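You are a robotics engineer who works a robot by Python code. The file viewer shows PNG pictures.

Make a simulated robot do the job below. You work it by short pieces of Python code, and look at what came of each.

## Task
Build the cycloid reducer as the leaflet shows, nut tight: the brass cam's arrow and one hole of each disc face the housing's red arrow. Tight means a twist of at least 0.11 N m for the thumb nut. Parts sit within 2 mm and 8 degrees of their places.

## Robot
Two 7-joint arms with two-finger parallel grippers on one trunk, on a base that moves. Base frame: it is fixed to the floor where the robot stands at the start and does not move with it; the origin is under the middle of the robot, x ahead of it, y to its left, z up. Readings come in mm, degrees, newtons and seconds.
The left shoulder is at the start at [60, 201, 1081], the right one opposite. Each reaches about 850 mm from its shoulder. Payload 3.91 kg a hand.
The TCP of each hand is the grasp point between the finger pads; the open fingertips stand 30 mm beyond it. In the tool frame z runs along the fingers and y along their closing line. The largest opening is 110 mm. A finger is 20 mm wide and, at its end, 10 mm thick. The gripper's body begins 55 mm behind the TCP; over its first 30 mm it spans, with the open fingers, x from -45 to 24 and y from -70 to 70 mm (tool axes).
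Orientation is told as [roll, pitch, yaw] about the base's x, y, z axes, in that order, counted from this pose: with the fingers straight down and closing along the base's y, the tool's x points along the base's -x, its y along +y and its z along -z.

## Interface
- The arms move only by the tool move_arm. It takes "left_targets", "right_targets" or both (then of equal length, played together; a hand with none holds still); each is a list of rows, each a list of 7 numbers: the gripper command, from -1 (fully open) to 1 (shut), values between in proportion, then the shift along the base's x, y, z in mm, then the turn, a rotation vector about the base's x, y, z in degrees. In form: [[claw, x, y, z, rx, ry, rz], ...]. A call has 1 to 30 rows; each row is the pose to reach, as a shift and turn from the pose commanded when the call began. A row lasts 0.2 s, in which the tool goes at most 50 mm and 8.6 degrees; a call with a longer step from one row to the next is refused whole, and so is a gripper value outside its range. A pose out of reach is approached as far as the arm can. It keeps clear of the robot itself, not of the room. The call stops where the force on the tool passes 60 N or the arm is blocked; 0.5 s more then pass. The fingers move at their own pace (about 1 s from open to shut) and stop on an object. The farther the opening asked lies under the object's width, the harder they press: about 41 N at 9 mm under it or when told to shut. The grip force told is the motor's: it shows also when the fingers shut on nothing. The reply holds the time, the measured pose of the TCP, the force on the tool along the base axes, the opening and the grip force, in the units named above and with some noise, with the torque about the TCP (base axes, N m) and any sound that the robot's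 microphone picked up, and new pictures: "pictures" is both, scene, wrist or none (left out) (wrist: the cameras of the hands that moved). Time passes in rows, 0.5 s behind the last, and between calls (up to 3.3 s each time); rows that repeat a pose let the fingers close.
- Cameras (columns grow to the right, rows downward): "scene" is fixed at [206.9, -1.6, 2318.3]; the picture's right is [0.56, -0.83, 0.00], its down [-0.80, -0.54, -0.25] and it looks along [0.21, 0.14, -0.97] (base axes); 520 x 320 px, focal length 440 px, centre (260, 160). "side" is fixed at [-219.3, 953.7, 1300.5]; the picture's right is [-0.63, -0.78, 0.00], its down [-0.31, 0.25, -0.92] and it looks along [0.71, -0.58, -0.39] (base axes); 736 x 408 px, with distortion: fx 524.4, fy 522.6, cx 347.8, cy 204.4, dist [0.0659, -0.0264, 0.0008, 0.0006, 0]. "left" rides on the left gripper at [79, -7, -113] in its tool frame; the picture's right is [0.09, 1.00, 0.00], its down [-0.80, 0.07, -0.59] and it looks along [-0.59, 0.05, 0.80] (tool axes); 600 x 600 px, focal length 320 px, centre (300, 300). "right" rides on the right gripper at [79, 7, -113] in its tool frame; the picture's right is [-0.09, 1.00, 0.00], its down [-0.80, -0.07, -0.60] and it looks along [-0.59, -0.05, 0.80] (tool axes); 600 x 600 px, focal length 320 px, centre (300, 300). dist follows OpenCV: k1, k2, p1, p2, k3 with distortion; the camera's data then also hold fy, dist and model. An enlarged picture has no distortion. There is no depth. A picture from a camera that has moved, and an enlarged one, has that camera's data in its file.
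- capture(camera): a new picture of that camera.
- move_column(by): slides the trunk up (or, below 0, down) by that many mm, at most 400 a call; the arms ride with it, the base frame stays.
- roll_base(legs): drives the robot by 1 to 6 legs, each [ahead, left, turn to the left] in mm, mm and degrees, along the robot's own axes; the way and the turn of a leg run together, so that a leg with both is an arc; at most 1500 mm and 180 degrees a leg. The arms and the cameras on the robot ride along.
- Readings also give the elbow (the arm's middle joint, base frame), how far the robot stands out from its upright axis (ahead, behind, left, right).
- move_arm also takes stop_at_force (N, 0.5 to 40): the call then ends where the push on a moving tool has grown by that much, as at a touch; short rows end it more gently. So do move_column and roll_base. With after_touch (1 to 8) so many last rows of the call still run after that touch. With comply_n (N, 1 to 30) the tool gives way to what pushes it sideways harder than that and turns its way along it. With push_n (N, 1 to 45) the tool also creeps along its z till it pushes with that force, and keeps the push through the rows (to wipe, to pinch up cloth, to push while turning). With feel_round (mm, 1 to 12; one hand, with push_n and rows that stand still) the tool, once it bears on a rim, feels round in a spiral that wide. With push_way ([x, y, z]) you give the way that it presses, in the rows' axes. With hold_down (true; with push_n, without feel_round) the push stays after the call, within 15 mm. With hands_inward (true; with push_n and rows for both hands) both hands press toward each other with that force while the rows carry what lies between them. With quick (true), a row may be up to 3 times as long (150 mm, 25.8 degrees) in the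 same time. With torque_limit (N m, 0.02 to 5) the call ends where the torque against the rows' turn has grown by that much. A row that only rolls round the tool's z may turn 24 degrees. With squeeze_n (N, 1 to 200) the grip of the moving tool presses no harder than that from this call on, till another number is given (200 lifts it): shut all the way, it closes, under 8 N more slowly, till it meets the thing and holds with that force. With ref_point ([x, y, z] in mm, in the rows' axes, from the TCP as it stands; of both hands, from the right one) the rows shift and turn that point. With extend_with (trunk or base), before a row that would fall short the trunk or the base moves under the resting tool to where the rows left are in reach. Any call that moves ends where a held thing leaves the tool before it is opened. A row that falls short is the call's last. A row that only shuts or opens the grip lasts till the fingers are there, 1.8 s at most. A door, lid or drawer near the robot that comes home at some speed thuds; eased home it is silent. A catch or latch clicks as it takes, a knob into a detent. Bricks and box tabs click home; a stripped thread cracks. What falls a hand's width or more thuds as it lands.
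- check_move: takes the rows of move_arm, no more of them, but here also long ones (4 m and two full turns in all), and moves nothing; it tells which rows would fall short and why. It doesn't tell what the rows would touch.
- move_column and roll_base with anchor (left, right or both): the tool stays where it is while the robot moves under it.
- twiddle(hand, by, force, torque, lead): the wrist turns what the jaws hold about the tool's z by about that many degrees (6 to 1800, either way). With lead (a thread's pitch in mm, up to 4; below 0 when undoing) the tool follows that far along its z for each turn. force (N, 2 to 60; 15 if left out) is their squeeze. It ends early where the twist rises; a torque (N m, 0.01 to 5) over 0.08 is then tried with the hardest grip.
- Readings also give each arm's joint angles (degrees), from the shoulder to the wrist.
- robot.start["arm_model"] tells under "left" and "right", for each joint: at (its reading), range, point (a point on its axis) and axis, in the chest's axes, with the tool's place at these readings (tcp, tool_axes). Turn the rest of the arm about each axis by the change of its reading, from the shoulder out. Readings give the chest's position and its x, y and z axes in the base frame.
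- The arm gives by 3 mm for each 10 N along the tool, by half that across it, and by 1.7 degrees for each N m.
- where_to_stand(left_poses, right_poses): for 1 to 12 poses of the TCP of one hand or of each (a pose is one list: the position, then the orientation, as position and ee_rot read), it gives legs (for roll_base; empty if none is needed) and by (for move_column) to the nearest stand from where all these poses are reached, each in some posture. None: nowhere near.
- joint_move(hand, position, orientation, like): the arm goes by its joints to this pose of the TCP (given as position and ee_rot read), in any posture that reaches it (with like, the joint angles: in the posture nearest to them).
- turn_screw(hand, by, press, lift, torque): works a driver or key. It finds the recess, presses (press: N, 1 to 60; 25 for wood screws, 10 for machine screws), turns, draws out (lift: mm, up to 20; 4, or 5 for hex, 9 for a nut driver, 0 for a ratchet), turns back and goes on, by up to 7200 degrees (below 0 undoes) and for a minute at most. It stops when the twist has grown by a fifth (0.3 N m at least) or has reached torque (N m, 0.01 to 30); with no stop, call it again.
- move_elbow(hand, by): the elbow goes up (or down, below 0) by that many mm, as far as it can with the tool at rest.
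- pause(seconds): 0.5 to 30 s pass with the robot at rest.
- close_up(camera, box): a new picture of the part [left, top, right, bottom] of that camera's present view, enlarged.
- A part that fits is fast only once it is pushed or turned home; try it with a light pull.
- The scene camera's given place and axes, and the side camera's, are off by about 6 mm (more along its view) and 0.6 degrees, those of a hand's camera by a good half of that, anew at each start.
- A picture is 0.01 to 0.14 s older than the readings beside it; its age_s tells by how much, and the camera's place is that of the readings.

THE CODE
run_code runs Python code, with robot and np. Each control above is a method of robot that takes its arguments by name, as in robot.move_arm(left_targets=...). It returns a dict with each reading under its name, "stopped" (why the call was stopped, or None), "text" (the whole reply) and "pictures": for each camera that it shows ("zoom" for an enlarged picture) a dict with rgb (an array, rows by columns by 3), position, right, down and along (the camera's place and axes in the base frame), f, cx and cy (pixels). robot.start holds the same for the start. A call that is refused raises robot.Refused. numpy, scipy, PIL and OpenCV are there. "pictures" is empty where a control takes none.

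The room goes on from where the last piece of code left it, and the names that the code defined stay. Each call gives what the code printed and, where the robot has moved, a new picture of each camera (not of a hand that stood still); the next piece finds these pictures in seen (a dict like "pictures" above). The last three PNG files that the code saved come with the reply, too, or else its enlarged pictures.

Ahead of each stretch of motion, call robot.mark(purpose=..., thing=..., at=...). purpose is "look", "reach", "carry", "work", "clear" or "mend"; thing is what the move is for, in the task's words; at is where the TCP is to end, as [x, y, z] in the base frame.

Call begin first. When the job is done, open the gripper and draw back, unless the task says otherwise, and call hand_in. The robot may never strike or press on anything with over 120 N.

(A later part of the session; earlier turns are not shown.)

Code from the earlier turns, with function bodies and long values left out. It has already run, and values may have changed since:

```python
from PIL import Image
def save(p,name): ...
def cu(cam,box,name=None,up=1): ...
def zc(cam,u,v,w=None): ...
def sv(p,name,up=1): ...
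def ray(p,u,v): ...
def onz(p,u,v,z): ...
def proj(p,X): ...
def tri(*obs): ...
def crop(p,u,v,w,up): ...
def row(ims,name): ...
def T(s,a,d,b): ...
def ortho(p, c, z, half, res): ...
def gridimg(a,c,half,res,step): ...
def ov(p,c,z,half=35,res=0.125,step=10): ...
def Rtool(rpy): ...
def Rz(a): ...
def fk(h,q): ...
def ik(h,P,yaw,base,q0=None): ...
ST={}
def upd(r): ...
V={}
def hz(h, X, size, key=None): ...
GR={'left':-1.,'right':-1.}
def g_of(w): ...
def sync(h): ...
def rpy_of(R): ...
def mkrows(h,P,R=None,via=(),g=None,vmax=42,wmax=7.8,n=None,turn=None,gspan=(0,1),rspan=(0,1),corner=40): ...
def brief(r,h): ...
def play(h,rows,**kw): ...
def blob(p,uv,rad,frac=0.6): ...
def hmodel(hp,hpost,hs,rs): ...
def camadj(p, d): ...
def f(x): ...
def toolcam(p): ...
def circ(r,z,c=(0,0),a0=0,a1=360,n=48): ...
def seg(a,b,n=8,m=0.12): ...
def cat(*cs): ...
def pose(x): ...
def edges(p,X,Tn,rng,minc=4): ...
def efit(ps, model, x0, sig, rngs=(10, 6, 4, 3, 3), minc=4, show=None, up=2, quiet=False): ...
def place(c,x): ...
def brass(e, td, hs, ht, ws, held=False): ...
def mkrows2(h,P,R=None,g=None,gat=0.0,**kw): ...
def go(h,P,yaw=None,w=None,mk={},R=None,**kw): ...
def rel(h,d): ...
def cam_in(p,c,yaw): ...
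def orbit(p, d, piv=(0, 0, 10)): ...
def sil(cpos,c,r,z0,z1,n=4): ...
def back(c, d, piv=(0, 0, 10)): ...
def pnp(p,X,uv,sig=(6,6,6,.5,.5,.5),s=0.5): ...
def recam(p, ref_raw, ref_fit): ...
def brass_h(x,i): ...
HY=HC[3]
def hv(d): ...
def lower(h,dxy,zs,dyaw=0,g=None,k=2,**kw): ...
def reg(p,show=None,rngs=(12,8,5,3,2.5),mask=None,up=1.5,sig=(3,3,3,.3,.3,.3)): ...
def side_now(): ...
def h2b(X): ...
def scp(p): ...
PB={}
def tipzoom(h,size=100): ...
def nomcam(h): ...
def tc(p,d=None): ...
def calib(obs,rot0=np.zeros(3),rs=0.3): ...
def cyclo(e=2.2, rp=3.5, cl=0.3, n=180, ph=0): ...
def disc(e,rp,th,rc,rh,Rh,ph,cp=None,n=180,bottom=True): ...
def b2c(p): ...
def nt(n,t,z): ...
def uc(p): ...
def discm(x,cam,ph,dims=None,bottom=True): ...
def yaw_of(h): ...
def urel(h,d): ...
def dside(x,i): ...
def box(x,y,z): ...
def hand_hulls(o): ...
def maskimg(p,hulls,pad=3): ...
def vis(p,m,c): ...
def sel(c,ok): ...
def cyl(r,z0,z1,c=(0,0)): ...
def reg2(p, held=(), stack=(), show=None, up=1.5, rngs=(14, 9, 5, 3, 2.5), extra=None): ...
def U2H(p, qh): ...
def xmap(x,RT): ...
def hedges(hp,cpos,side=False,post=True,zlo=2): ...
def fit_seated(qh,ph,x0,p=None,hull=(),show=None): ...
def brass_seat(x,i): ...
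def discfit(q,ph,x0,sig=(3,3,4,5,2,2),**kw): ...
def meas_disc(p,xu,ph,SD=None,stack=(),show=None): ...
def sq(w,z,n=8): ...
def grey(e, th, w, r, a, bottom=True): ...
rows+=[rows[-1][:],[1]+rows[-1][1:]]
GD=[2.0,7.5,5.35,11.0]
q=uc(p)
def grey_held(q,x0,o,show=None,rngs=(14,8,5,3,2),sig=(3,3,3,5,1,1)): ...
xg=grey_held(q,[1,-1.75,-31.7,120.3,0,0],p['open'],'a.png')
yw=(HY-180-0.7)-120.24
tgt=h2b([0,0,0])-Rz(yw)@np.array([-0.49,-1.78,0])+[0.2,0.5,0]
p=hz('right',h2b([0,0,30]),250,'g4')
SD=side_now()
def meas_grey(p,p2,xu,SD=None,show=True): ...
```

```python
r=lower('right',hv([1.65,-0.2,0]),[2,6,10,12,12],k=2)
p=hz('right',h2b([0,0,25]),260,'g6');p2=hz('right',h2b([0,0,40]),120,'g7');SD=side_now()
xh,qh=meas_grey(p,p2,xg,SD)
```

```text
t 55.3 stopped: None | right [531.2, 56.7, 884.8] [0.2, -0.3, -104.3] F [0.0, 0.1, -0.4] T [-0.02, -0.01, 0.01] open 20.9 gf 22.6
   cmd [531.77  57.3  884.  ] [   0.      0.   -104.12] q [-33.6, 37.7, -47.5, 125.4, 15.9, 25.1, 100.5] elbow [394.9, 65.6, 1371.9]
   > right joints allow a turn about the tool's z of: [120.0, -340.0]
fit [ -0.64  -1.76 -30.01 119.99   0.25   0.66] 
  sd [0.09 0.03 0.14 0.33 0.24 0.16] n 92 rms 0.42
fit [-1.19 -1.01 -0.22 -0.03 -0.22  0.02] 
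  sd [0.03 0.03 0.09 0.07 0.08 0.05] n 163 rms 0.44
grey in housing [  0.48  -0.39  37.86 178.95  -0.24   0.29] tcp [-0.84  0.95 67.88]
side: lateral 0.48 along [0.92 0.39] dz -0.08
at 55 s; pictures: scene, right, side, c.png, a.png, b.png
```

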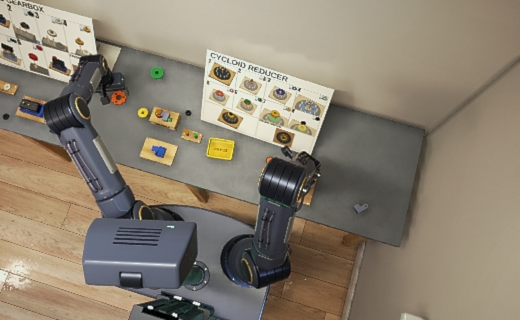

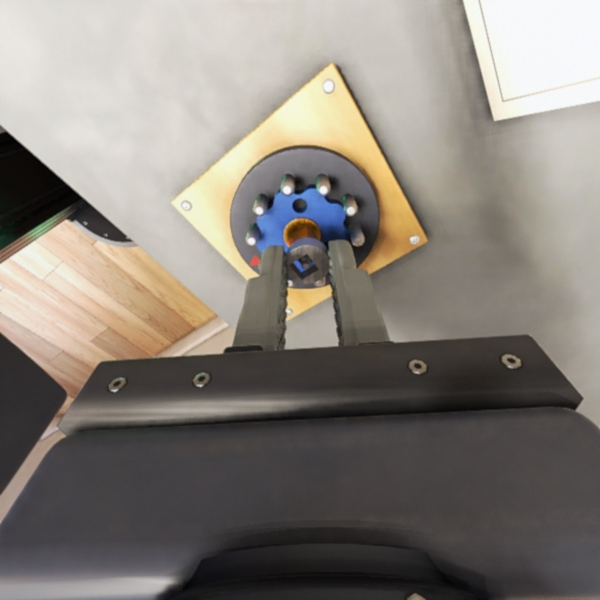

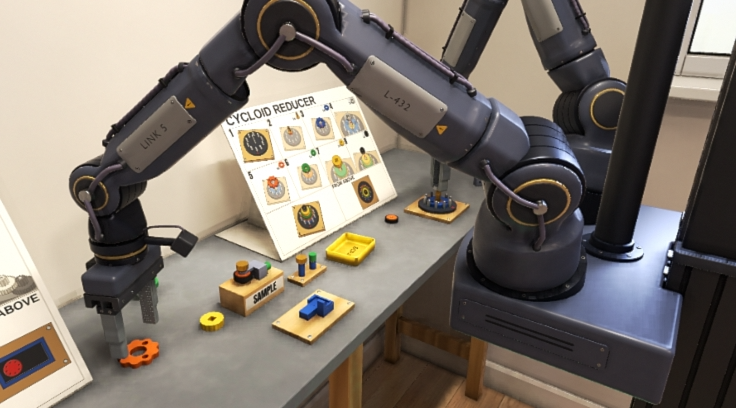

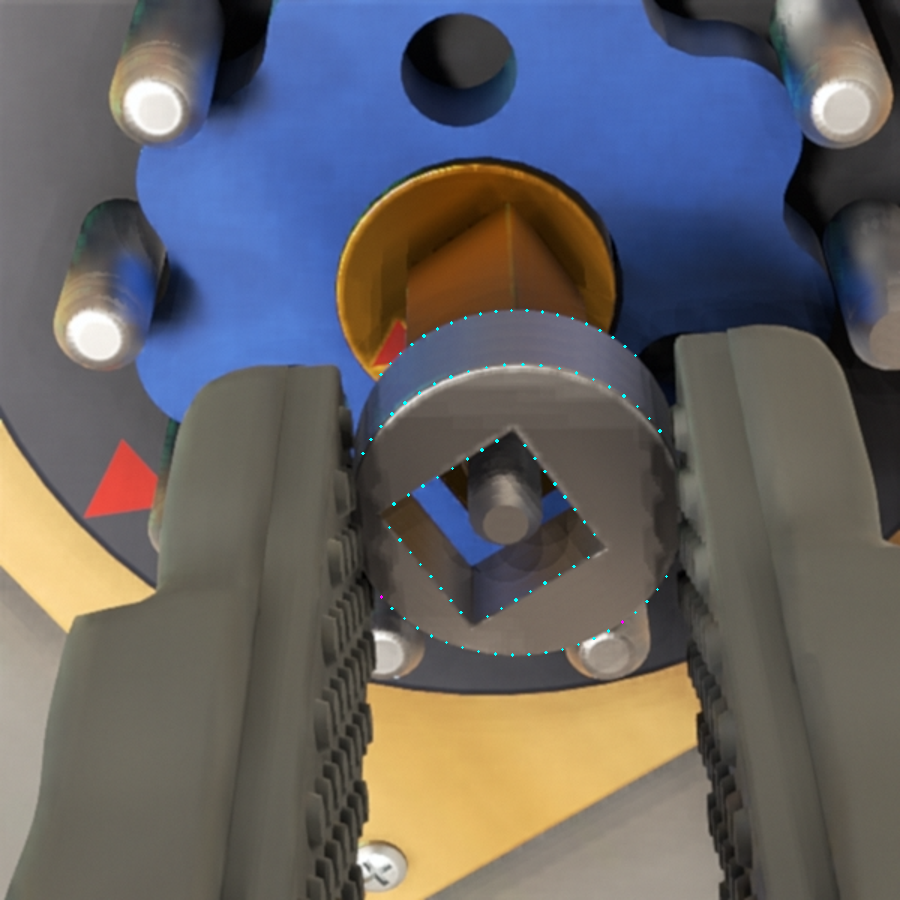

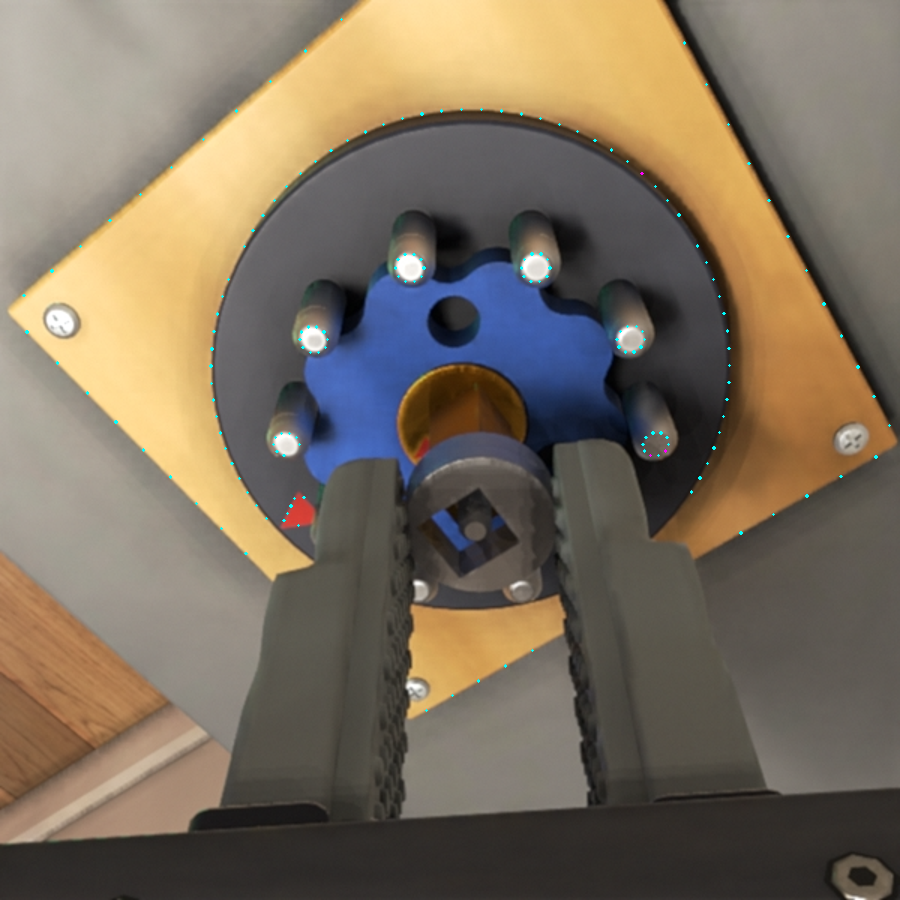

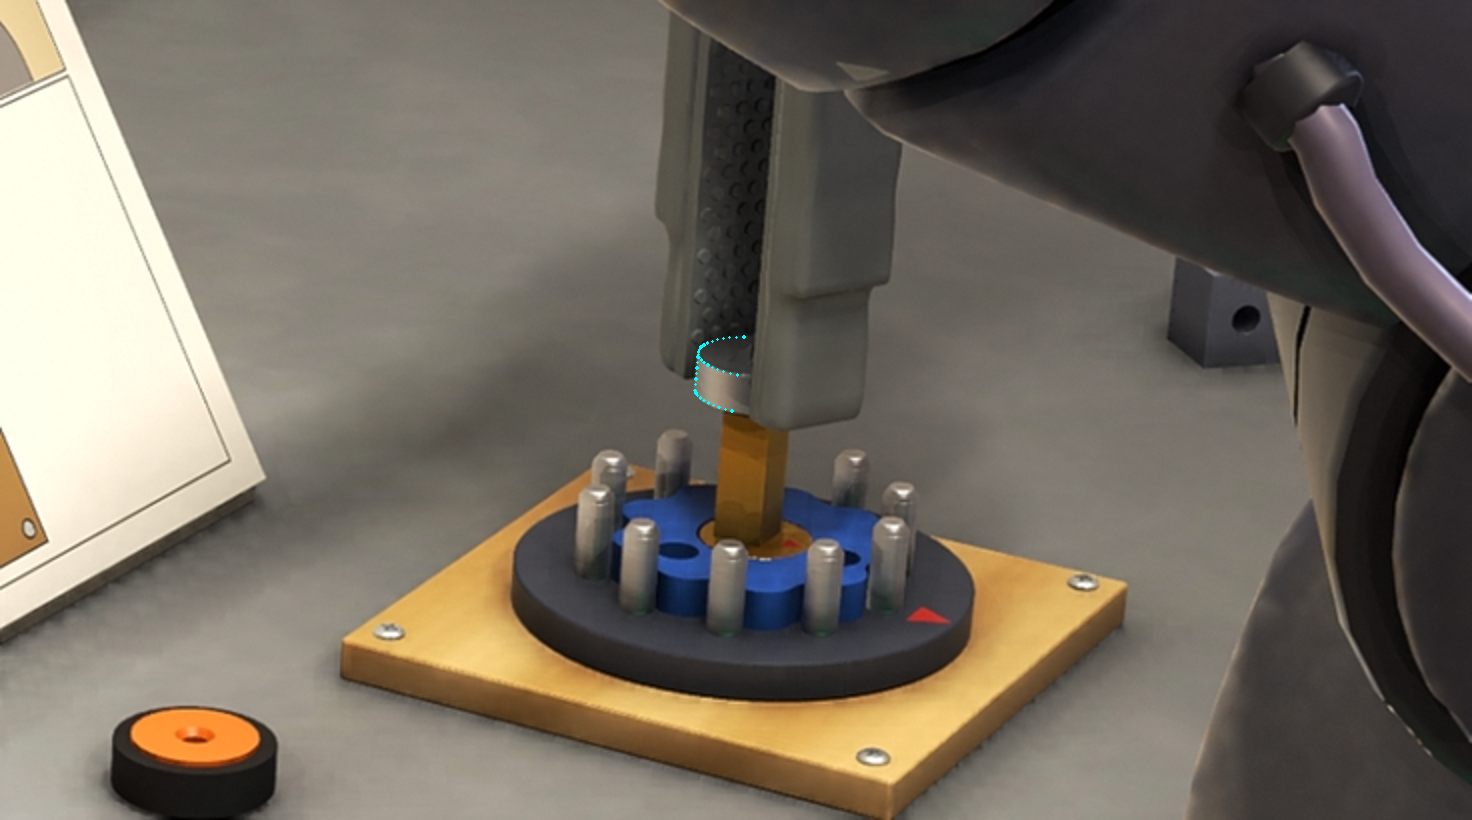

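```python
r=lower('right',hv([-0.7,0.2,0]),[0.5,1.2,2.4,3.6,4.8,6.5,10,15,20,24,27,29,30],dyaw=0.3,k=1,stop_at_force=5)
p=hz('right',h2b([0,0,15]),270,'g8');p2=hz('right',h2b([0,0,15]),130,'g9');SD=side_now()
xh,qh=meas_grey(p,p2,xg,None)
```

```text
t 57.0 stopped: stopped in row 6 (right hand): the force on the tool changed by as much as was asked; the commanded pose now lies on the row's line, as far along as the tool got | right [532.0, 55.1, 881.3] [0.1, -0.3, -103.7] F [0.1, -0.7, 1.5] T [0.01, 0.03, -0.01] open 20.9 gf 23.0
   cmd [532.   55.1 881.3] [   0.1   -0.3 -103.7] q [-32.7, 38.1, -46.9, 125.2, 15.9, 24.8, 99.8] elbow [398.2, 63.0, 1368.4]
   > right joints allow a turn about the tool's z of: [120.0, -340.0]
   > stopped in row 6 (right hand): the force on the tool changed by as much as was asked; the commanded pose now lies on the row's line, as far along as the tool got
fit [ -0.62  -1.76 -30.   120.39   0.19   0.87] 
  sd [0.09 0.03 0.14 0.34 0.24 0.17] n 92 rms 0.35
fit [-1.6  -0.67 -0.35 -0.17 -0.45 -0.04] 
  sd [0.03 0.03 0.09 0.07 0.08 0.05] n 166 rms 0.43
grey in housing [ -0.52   0.74  35.02 179.81  -0.5    0.25] tcp [-1.91  2.09 65.02]
at 57 s; pictures: scene, side, c.png, a.png
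```

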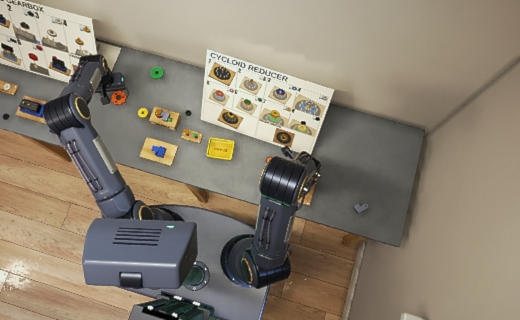

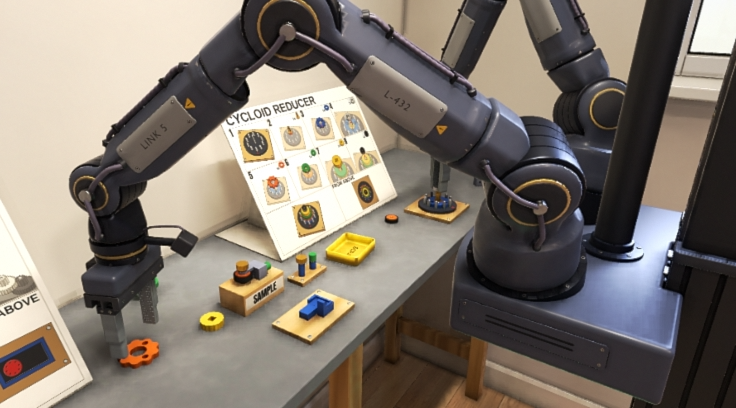

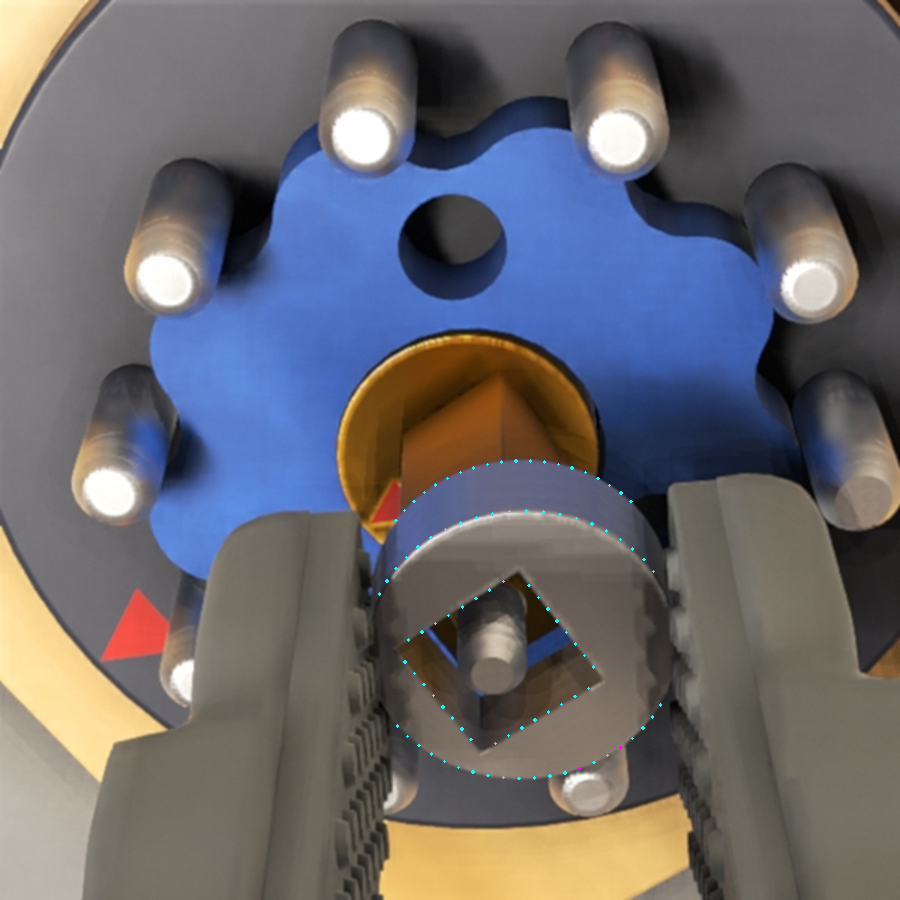

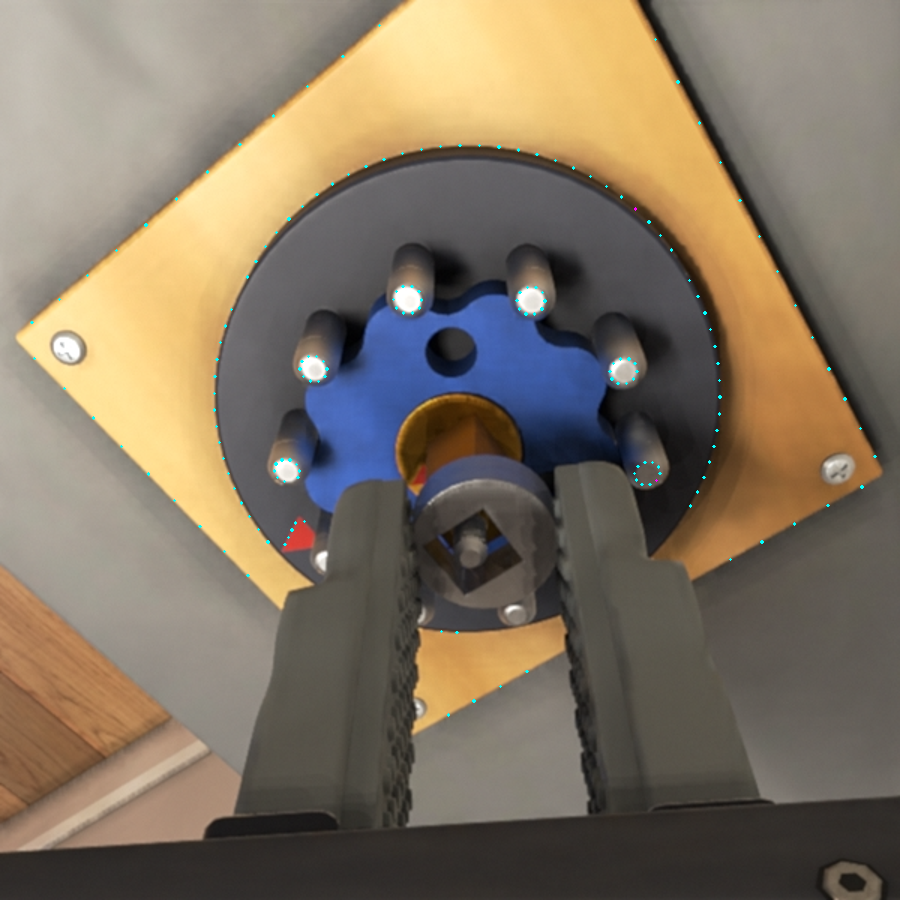

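```python
r=lower('right',hv([0.45,-0.8,0]),[0,0],k=1)
p=hz('right',h2b([0,0,25]),260,'g10');p2=hz('right',h2b([0,0,38]),120,'g11');SD=side_now()
xh,qh=meas_grey(p,p2,xg,SD,show=False)
```

```text
t 57.7 stopped: None | right [531.3, 57.0, 881.8] [0.1, -0.3, -103.7] F [-0.3, -0.3, -0.7] T [0.02, 0.01, 0.01] open 20.9 gf 22.7
   cmd [531.34  55.74 881.3 ] [   0.1   -0.3 -103.7] q [-33.2, 38.1, -47.0, 125.3, 16.0, 24.8, 100.1] elbow [399.9, 66.6, 1371.3]
   > right joints allow a turn about the tool's z of: [120.0, -340.0]
fit [ -0.63  -1.76 -29.99 120.25   0.16   0.94] 
  sd [0.09 0.03 0.13 0.31 0.22 0.16] n 94 rms 0.36
fit [-2.27 -1.41 -1.91 -0.13 -0.33 -0.  ] 
  sd [0.03 0.03 0.08 0.07 0.07 0.05] n 164 rms 0.41
grey in housing [ -0.    -1.23  35.42 179.73  -0.5    0.26] tcp [-1.39  0.09 65.41]
side: lateral 0.52 along [0.92 0.39] dz -0.21
at 58 s; pictures: scene, side, 185_zoom.png, 187_zoom.png, 188_zoom.png
```

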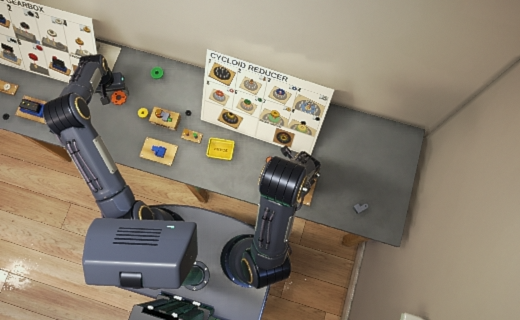

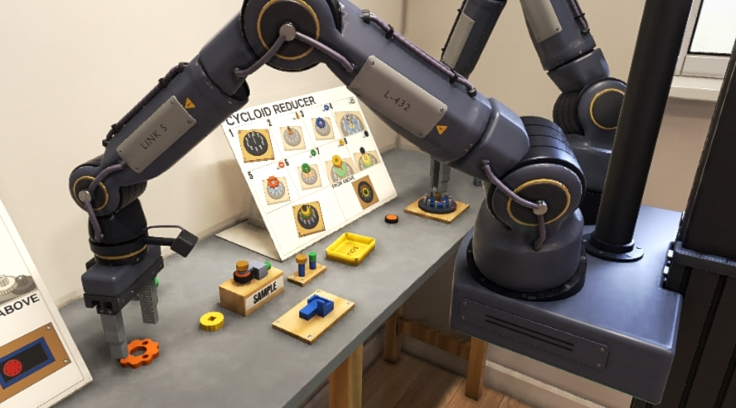

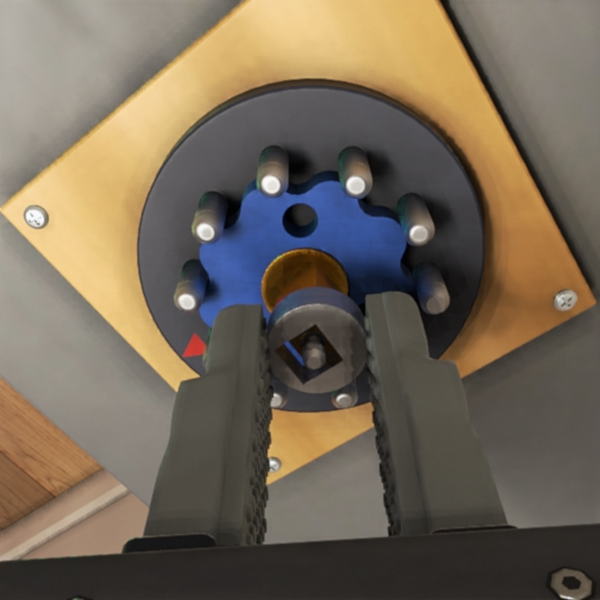

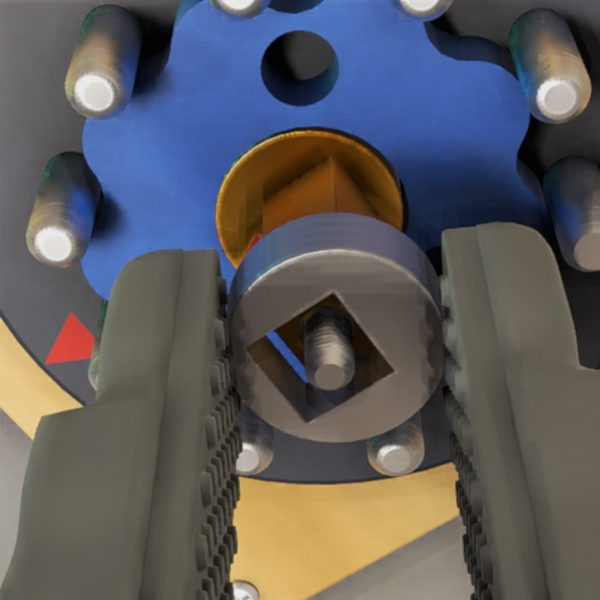

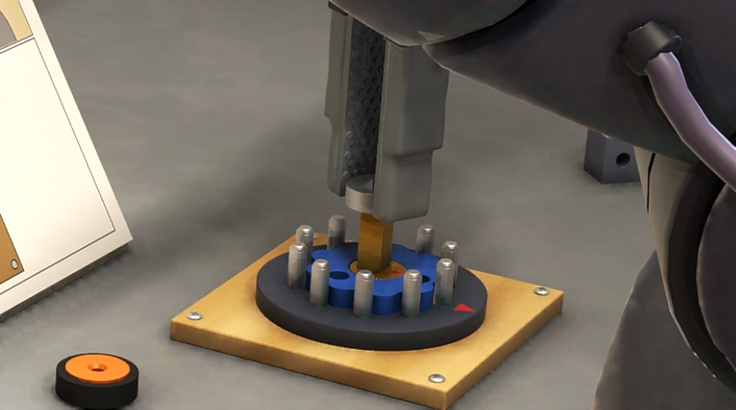

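```python
r=lower('right',hv([-0.1,0.35,0]),[0.4,1.0,1.8,2.8,4.2,7,12,17,22,25,26.8,27.8],k=1,stop_at_force=5)
p=hz('right',h2b([0,0,15]),270,'g12');p2=hz('right',np.array(ST['right_position'])-[0,0,26],130,'g13');SD=side_now()
xh,qh=meas_grey(p,p2,xg,None,show=False)
```

```text
t 58.9 stopped: stopped in row 3 (right hand): the force on the tool changed by as much as was asked; the commanded pose now lies on the row's line, as far along as the tool got | right [531.7, 57.0, 880.7] [0.1, -0.3, -103.7] F [1.1, -1.0, 0.0] T [0.02, -0.01, -0.03] open 20.9 gf 23.5
   cmd [531.7  57.  880.7] [   0.1   -0.3 -103.7] q [-32.9, 38.2, -46.8, 125.3, 16.1, 24.6, 99.9] elbow [398.1, 64.8, 1369.3]
   > right joints allow a turn about the tool's z of: [120.0, -340.0]
   > stopped in row 3 (right hand): the force on the tool changed by as much as was asked; the commanded pose now lies on the row's line, as far along as the tool got
fit [ -0.63  -1.75 -29.92 120.39   0.26   0.55] 
  sd [0.09 0.03 0.14 0.33 0.24 0.17] n 93 rms 0.38
fit [-1.68 -1.1  -0.7  -0.1  -0.27 -0.03] 
  sd [0.03 0.03 0.08 0.07 0.08 0.05] n 169 rms 0.43
grey in housing [ -0.2   -0.67  34.43 179.84  -0.11   0.14] tcp [-1.58  0.64 64.35]
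at 59 s; pictures: scene, side, 192_zoom.png, 194_zoom.png, 195_zoom.png
```

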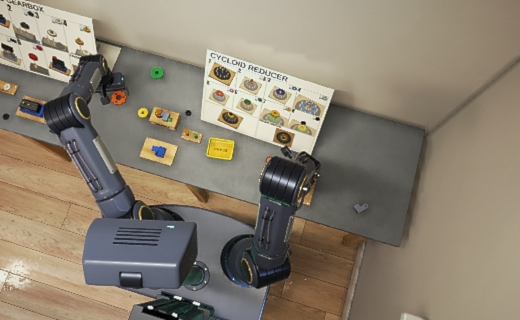

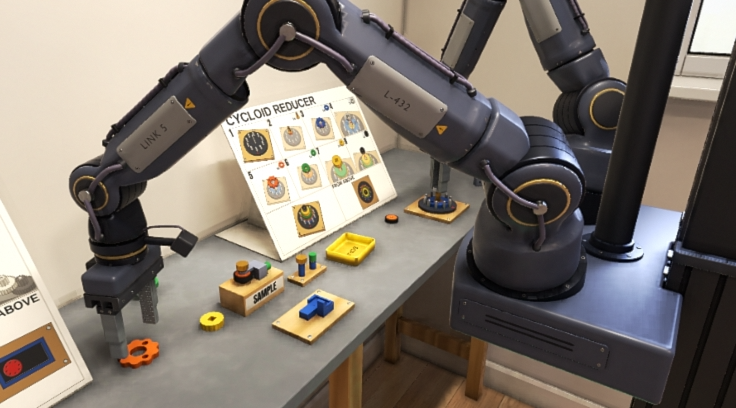

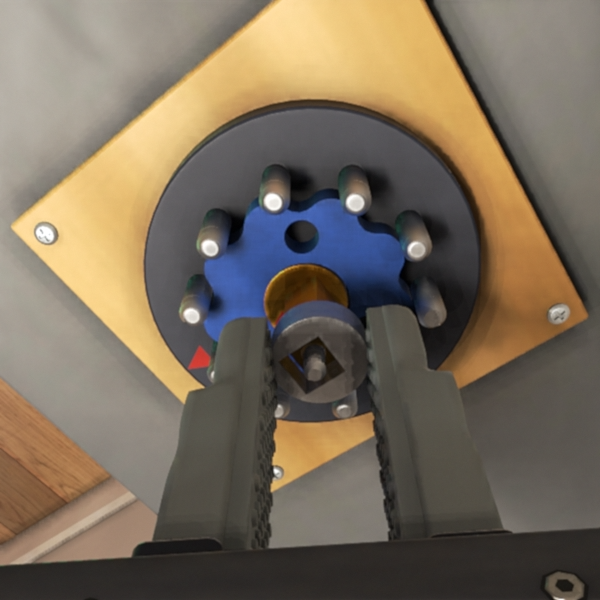

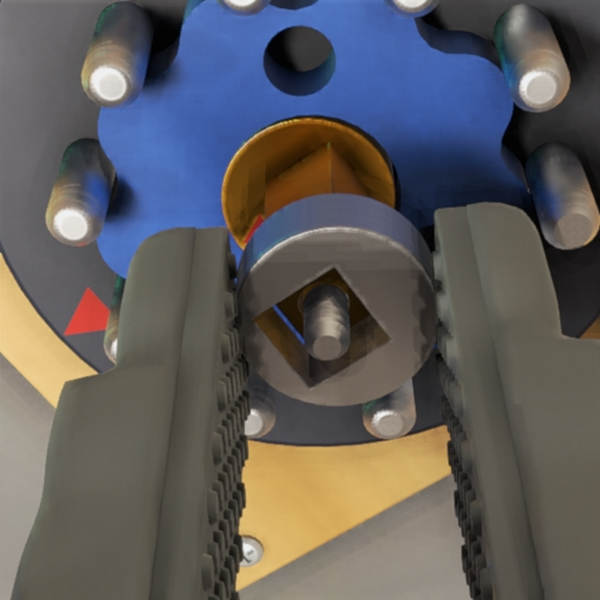

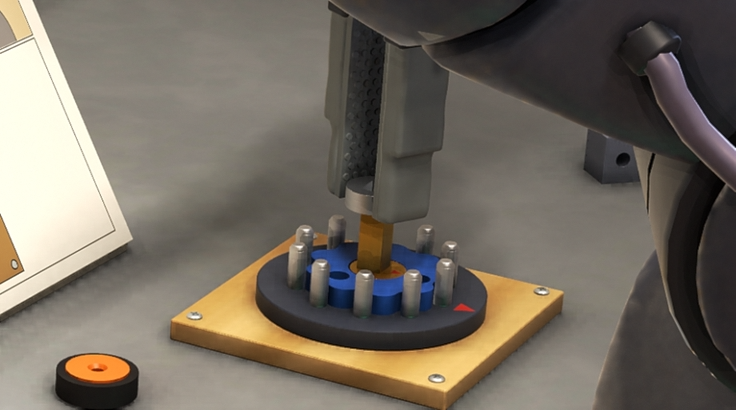

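```python
p3=hz('right',np.array(ST['right_position'])-[0,0,26],100,'g14');C=recam(p3,None,qh)
xx=efit([C],lambda x,i:place(circ(x[6],44.84,n=30),x),[0,0,0,0,0,0,1.5],[1,1,.01,.01,.01,.01,.3],rngs=(6,4,3),minc=2)
cc_=cat(seg((5,-5,9),(5,-5,26),10),seg((-5,-5,9),(-5,-5,22),10),seg((-5,5,9),(-5,5,20),10),circ(11,7.6,(2.03,0),160,330,30))
xx2=efit([C],lambda x,i:place(cc_,x),[0,0,0,0,0,0],[.5,.5,.01,2,.01,.01],rngs=(6,4,3),minc=2,show='a.png',up=2)
```

```text
fit [-0.33  0.08 -0.   -0.    0.   -0.    1.52] 
  sd [0.02 0.02 0.01 0.01 0.01 0.01 0.01] n 29 rms 0.50
fit [ 0.1   0.13 -0.    0.82  0.    0.  ] 
  sd [0.02 0.02 0.01 0.21 0.01 0.01] n 50 rms 0.47
at 59 s; pictures: a.png
```

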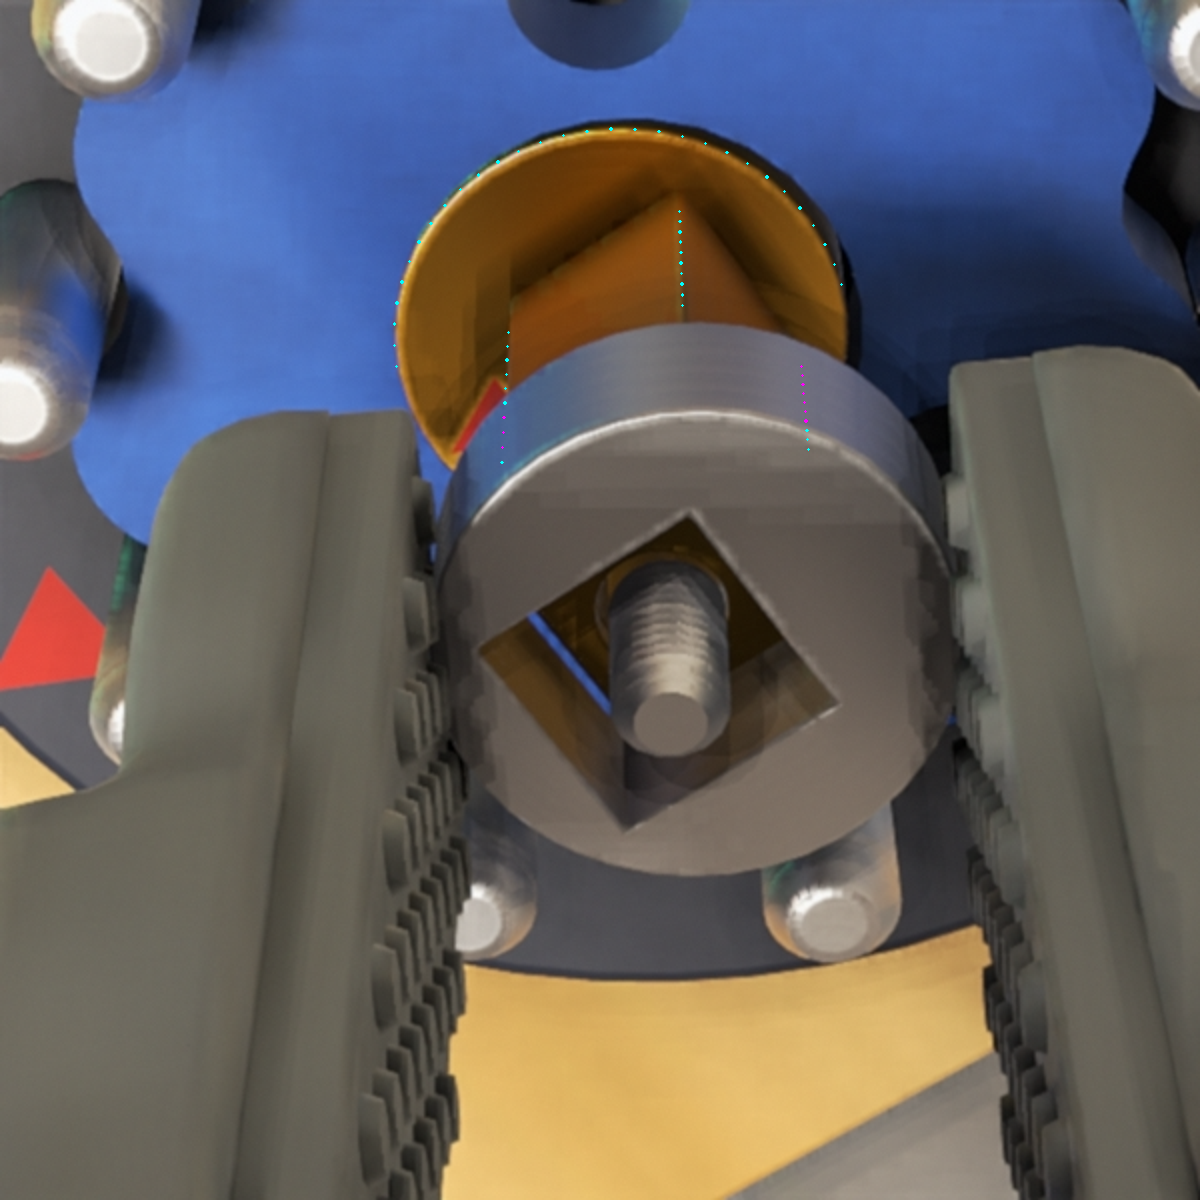

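```python
rows=[[1,*hv([0,y,0])[:2],-z,0,0,0.3] for y,z in[(0.3,0.2),(0.55,0.45),(0.7,0.8),(0.7,1.4),(0.7,2.6),(0.65,5),(0.6,10),(0.6,15),(0.6,20),(0.6,24),(0.6,26),(0.6,27)]]
r=play('right',rows,stop_at_force=6)
p=hz('right',h2b([0,0,15]),270,'g15');p2=hz('right',np.array(ST['right_position'])-[0,0,26],130,'g16');SD=side_now()
xh,qh=meas_grey(p,p2,xg,None,show=False)
```

```text
t 61.8 stopped: None | right [531.9, 56.6, 855.5] [0.1, -0.3, -103.7] F [0.4, -0.4, 1.2] T [-0.04, 0.02, -0.02] open 20.9 gf 22.7
   cmd [531.87  56.43 853.7 ] [   0.1   -0.3 -103.4] q [-27.3, 41.7, -41.8, 125.2, 18.6, 19.7, 97.6] elbow [424.2, 68.4, 1354.6]
   > right joints allow a turn about the tool's z of: [120.0, -350.0]
fit [ -0.63  -1.83 -30.   120.09   0.13   0.69] 
  sd [0.11 0.05 0.18 0.43 0.29 0.2 ] n 70 rms 0.55
fit [-2.18 -0.45 -0.38 -0.07 -0.26 -0.07] 
  sd [0.03 0.03 0.07 0.06 0.07 0.06] n 145 rms 0.47
grey in housing [  0.33  -0.33   8.56 179.48  -0.38   0.22] tcp [-1.05  1.07 38.55]
at 62 s; pictures: scene, right, side, 201_zoom.png, 203_zoom.png, 204_zoom.png
```

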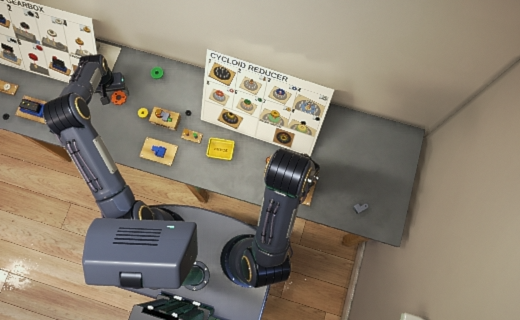

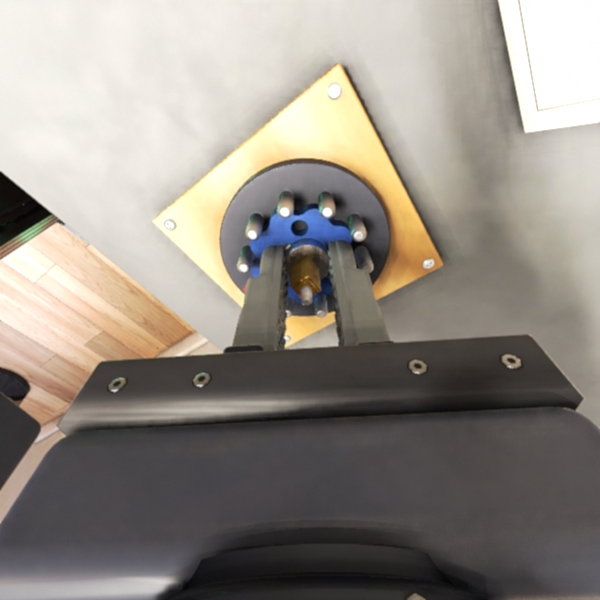

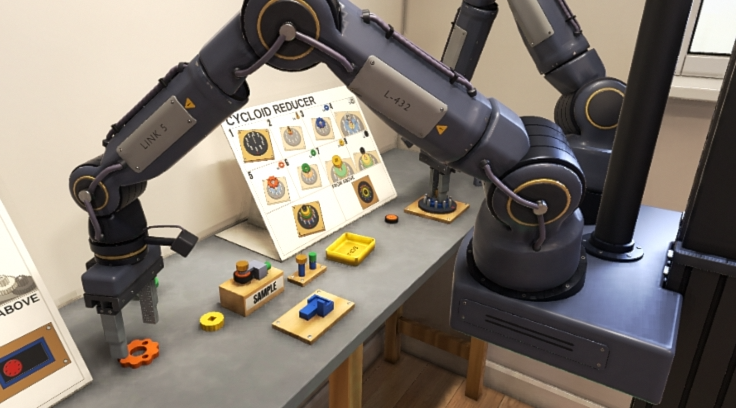

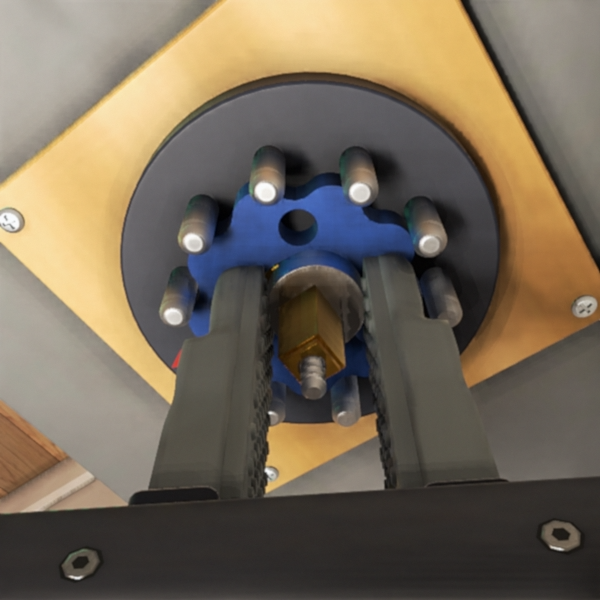

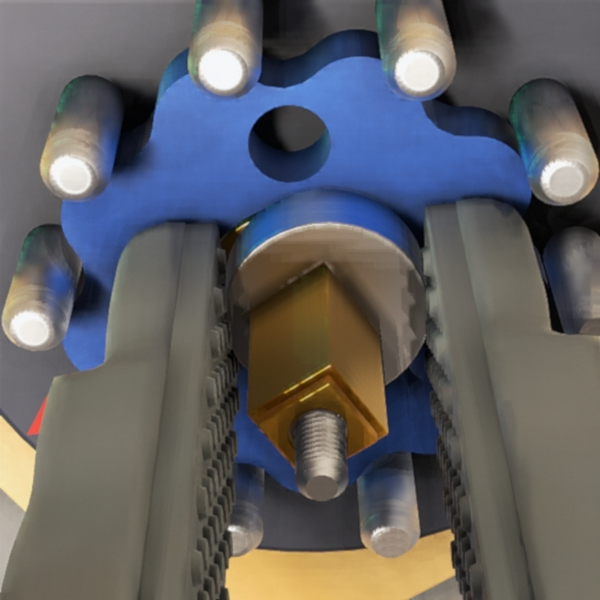

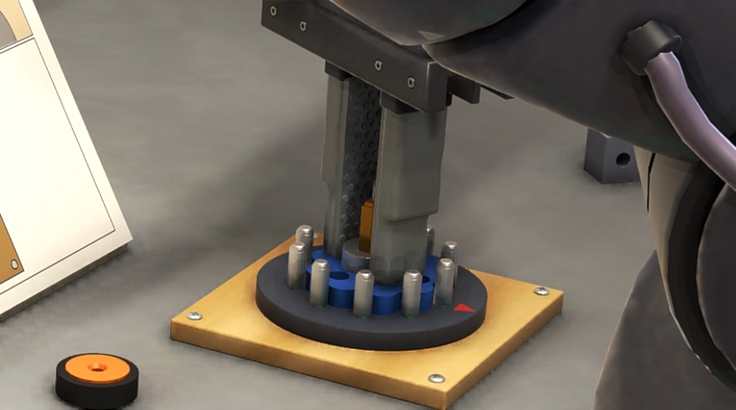

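```python
robot.mark(purpose='clear',thing='grey cam',at=[float(v) for v in nt(520,-340,950)])
GR_=g_of(26)
rows=[[GR_,0,0,0,0,0,0]];GR['right']=GR_
rows+=mkrows2('right',nt(520,-340,950),Rtool([0,0,-70]),via=[rel('right',[0,0,85])],vmax=36,corner=30,rspan=(0.3,1))
print(np.array(rows)[:8])
r=play('right',rows)
SD=side_now(); SC=scp(zc('scene',298,184))
row([crop(SD,372,235,300,3),crop(SC,262,160,150,6)],'a.png')
b=hz('left',[445,787,812],200,'o1');q=uc(b)
xo=discfit(q,20,[0,0,-59,150,0,0],[3,3,4,5,.5,.5],show='b.png',rngs=(20,14,8,5,3,2),up=1.5)
```

```text
[[   0.53    0.      0.      0.      0.      0.      0.  ]
 [   0.53    0.      0.      6.52    0.      0.      0.  ]
 [   0.53    0.      0.     26.09    0.      0.      0.  ]
 [   0.53    0.04   -0.13   58.7     0.      0.      0.  ]
 [   0.53    4.69  -16.61   84.05    0.      0.      0.  ]
 [   0.53   13.47  -47.71   87.35    0.04    0.02    4.57]
 [   0.53   22.32  -79.06   88.89    0.09    0.03    9.54]
 [   0.53   31.17 -110.41   90.44    0.13    0.05   14.51]]
t 65.9 stopped: None | right [597.3, -173.6, 948.4] [-0.4, 0.2, -70.3] F [0.0, 0.4, -0.4] T [0.0, 0.02, 0.01] open 25.5 gf 0.1
   cmd [ 596.68 -173.11  950.  ] [ -0.   0. -70.] q [1.9, 23.9, -46.5, 102.5, 3.8, 46.7, 41.4] elbow [397.8, -66.1, 1370.9]
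   > right joints allow a turn about the tool's z of: [180.0, -240.0]
fit [ -0.34   1.66 -58.91 149.82  -0.11  -0.22] 
  sd [0.04 0.02 0.08 0.05 0.12 0.11] n 303 rms 0.23
at 66 s; pictures: scene, right, side, a.png, b.png
```

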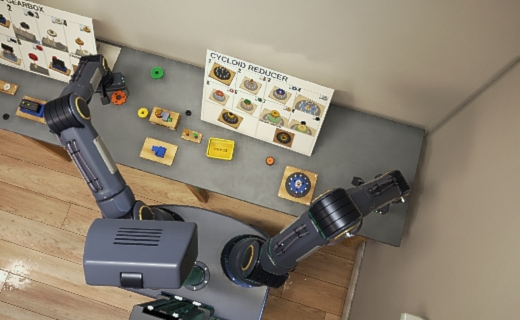

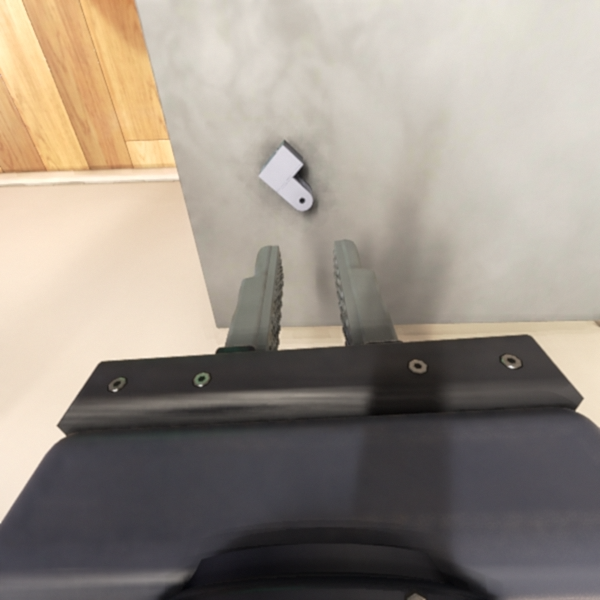

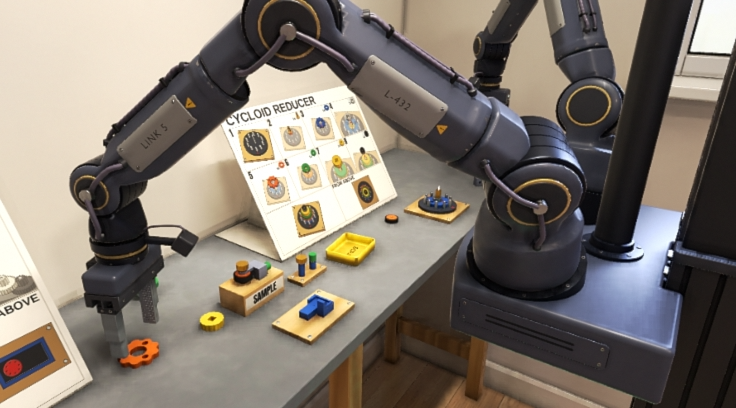

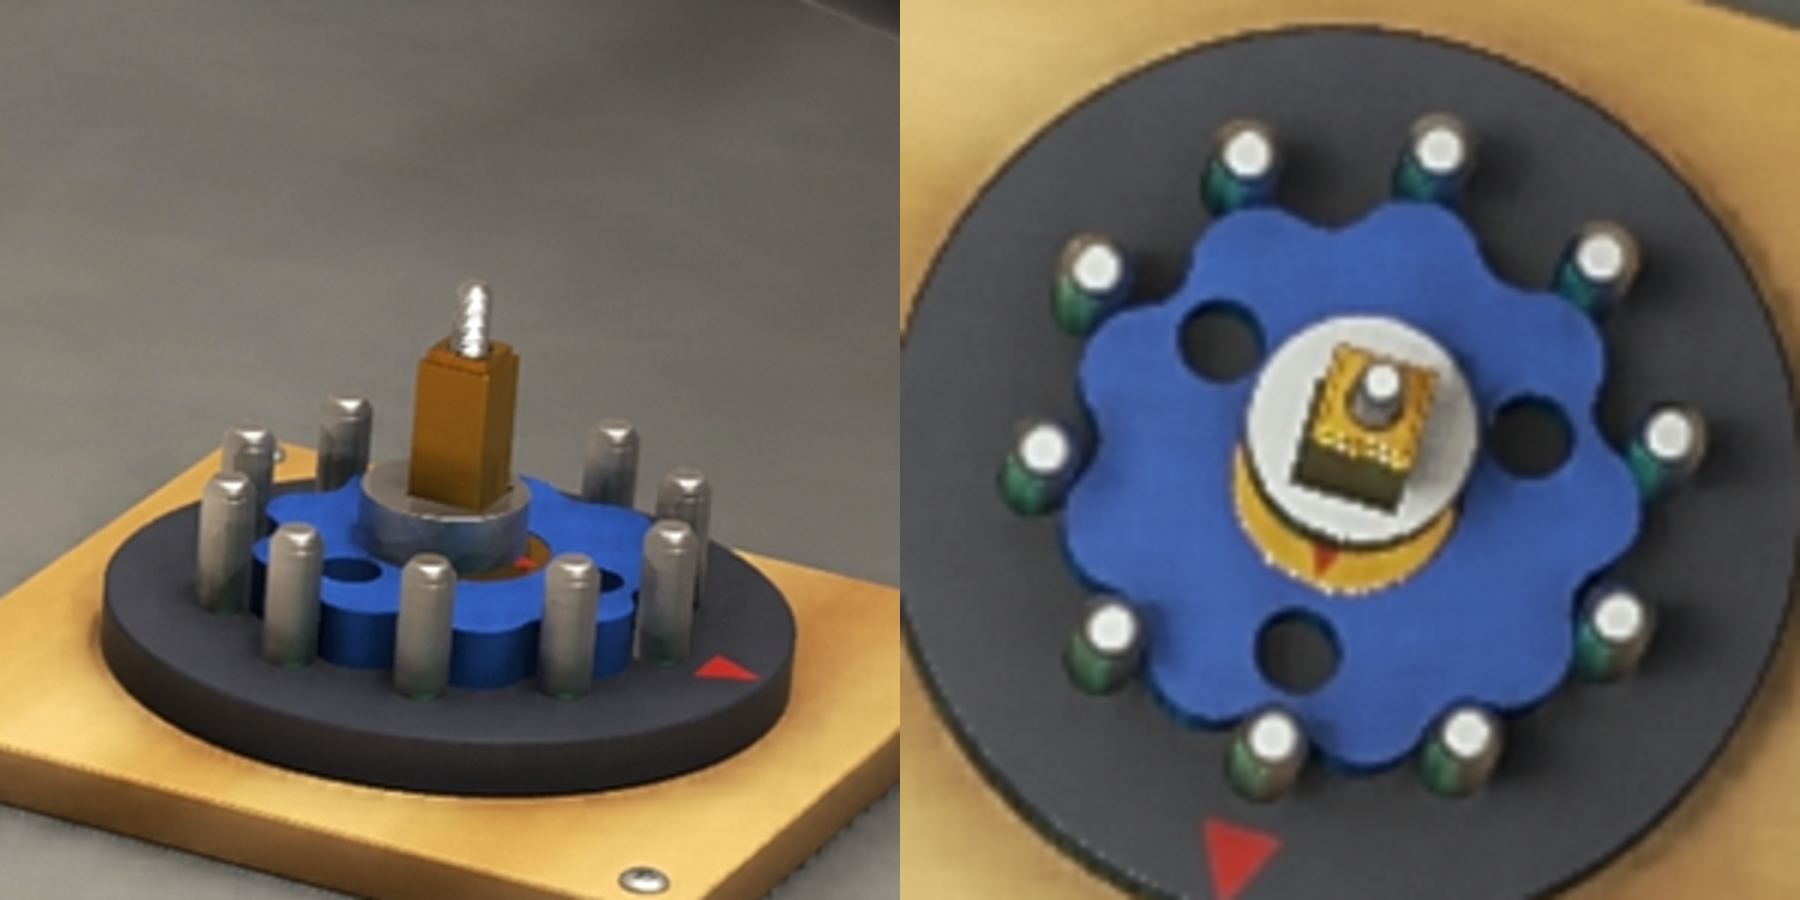

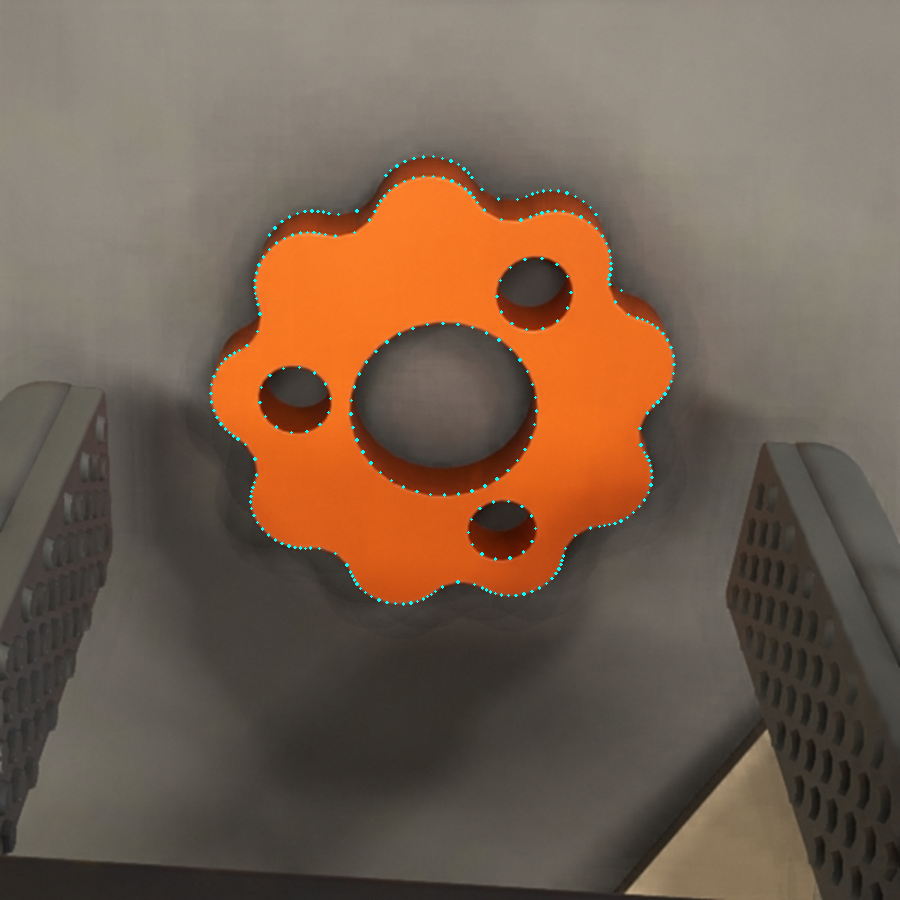

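```python
robot.mark(purpose='reach',thing='orange disc',at=[445,787,834])
r=go('left',urel('left',[-0.3,1.0,-23.4]),yaw_of('left')-0.18,62,mk=dict(vmax=9))
p=hz('left',[445,787,805],200,'o2');q=uc(p)
xo=discfit(q,20,[0,.65,-34.8,150,-.2,-.3],[3,3,4,5,.3,.3],rngs=(14,8,5,3,2))
```

```text
t 67.0 stopped: None | left [445.2, 786.4, 836.3] [0.1, 0.0, 40.7] F [-0.4, -0.7, 0.7] T [0.01, 0.04, -0.01] open 61.9 gf 0.0
   cmd [445.12 788.57 833.6 ] [ 0.    0.   40.32] q [29.4, 47.9, -6.6, 74.4, -15.9, 47.6, -0.3] elbow [267.6, 636.2, 1252.6]
   > left joints allow a turn about the tool's z of: [190.0, -210.0]
fit [ -0.09   0.76 -35.77 149.78  -0.15  -0.41] 
  sd [0.04 0.01 0.07 0.04 0.09 0.09] n 302 rms 0.26
at 67 s; pictures: scene, left, side, 214_zoom.png
```

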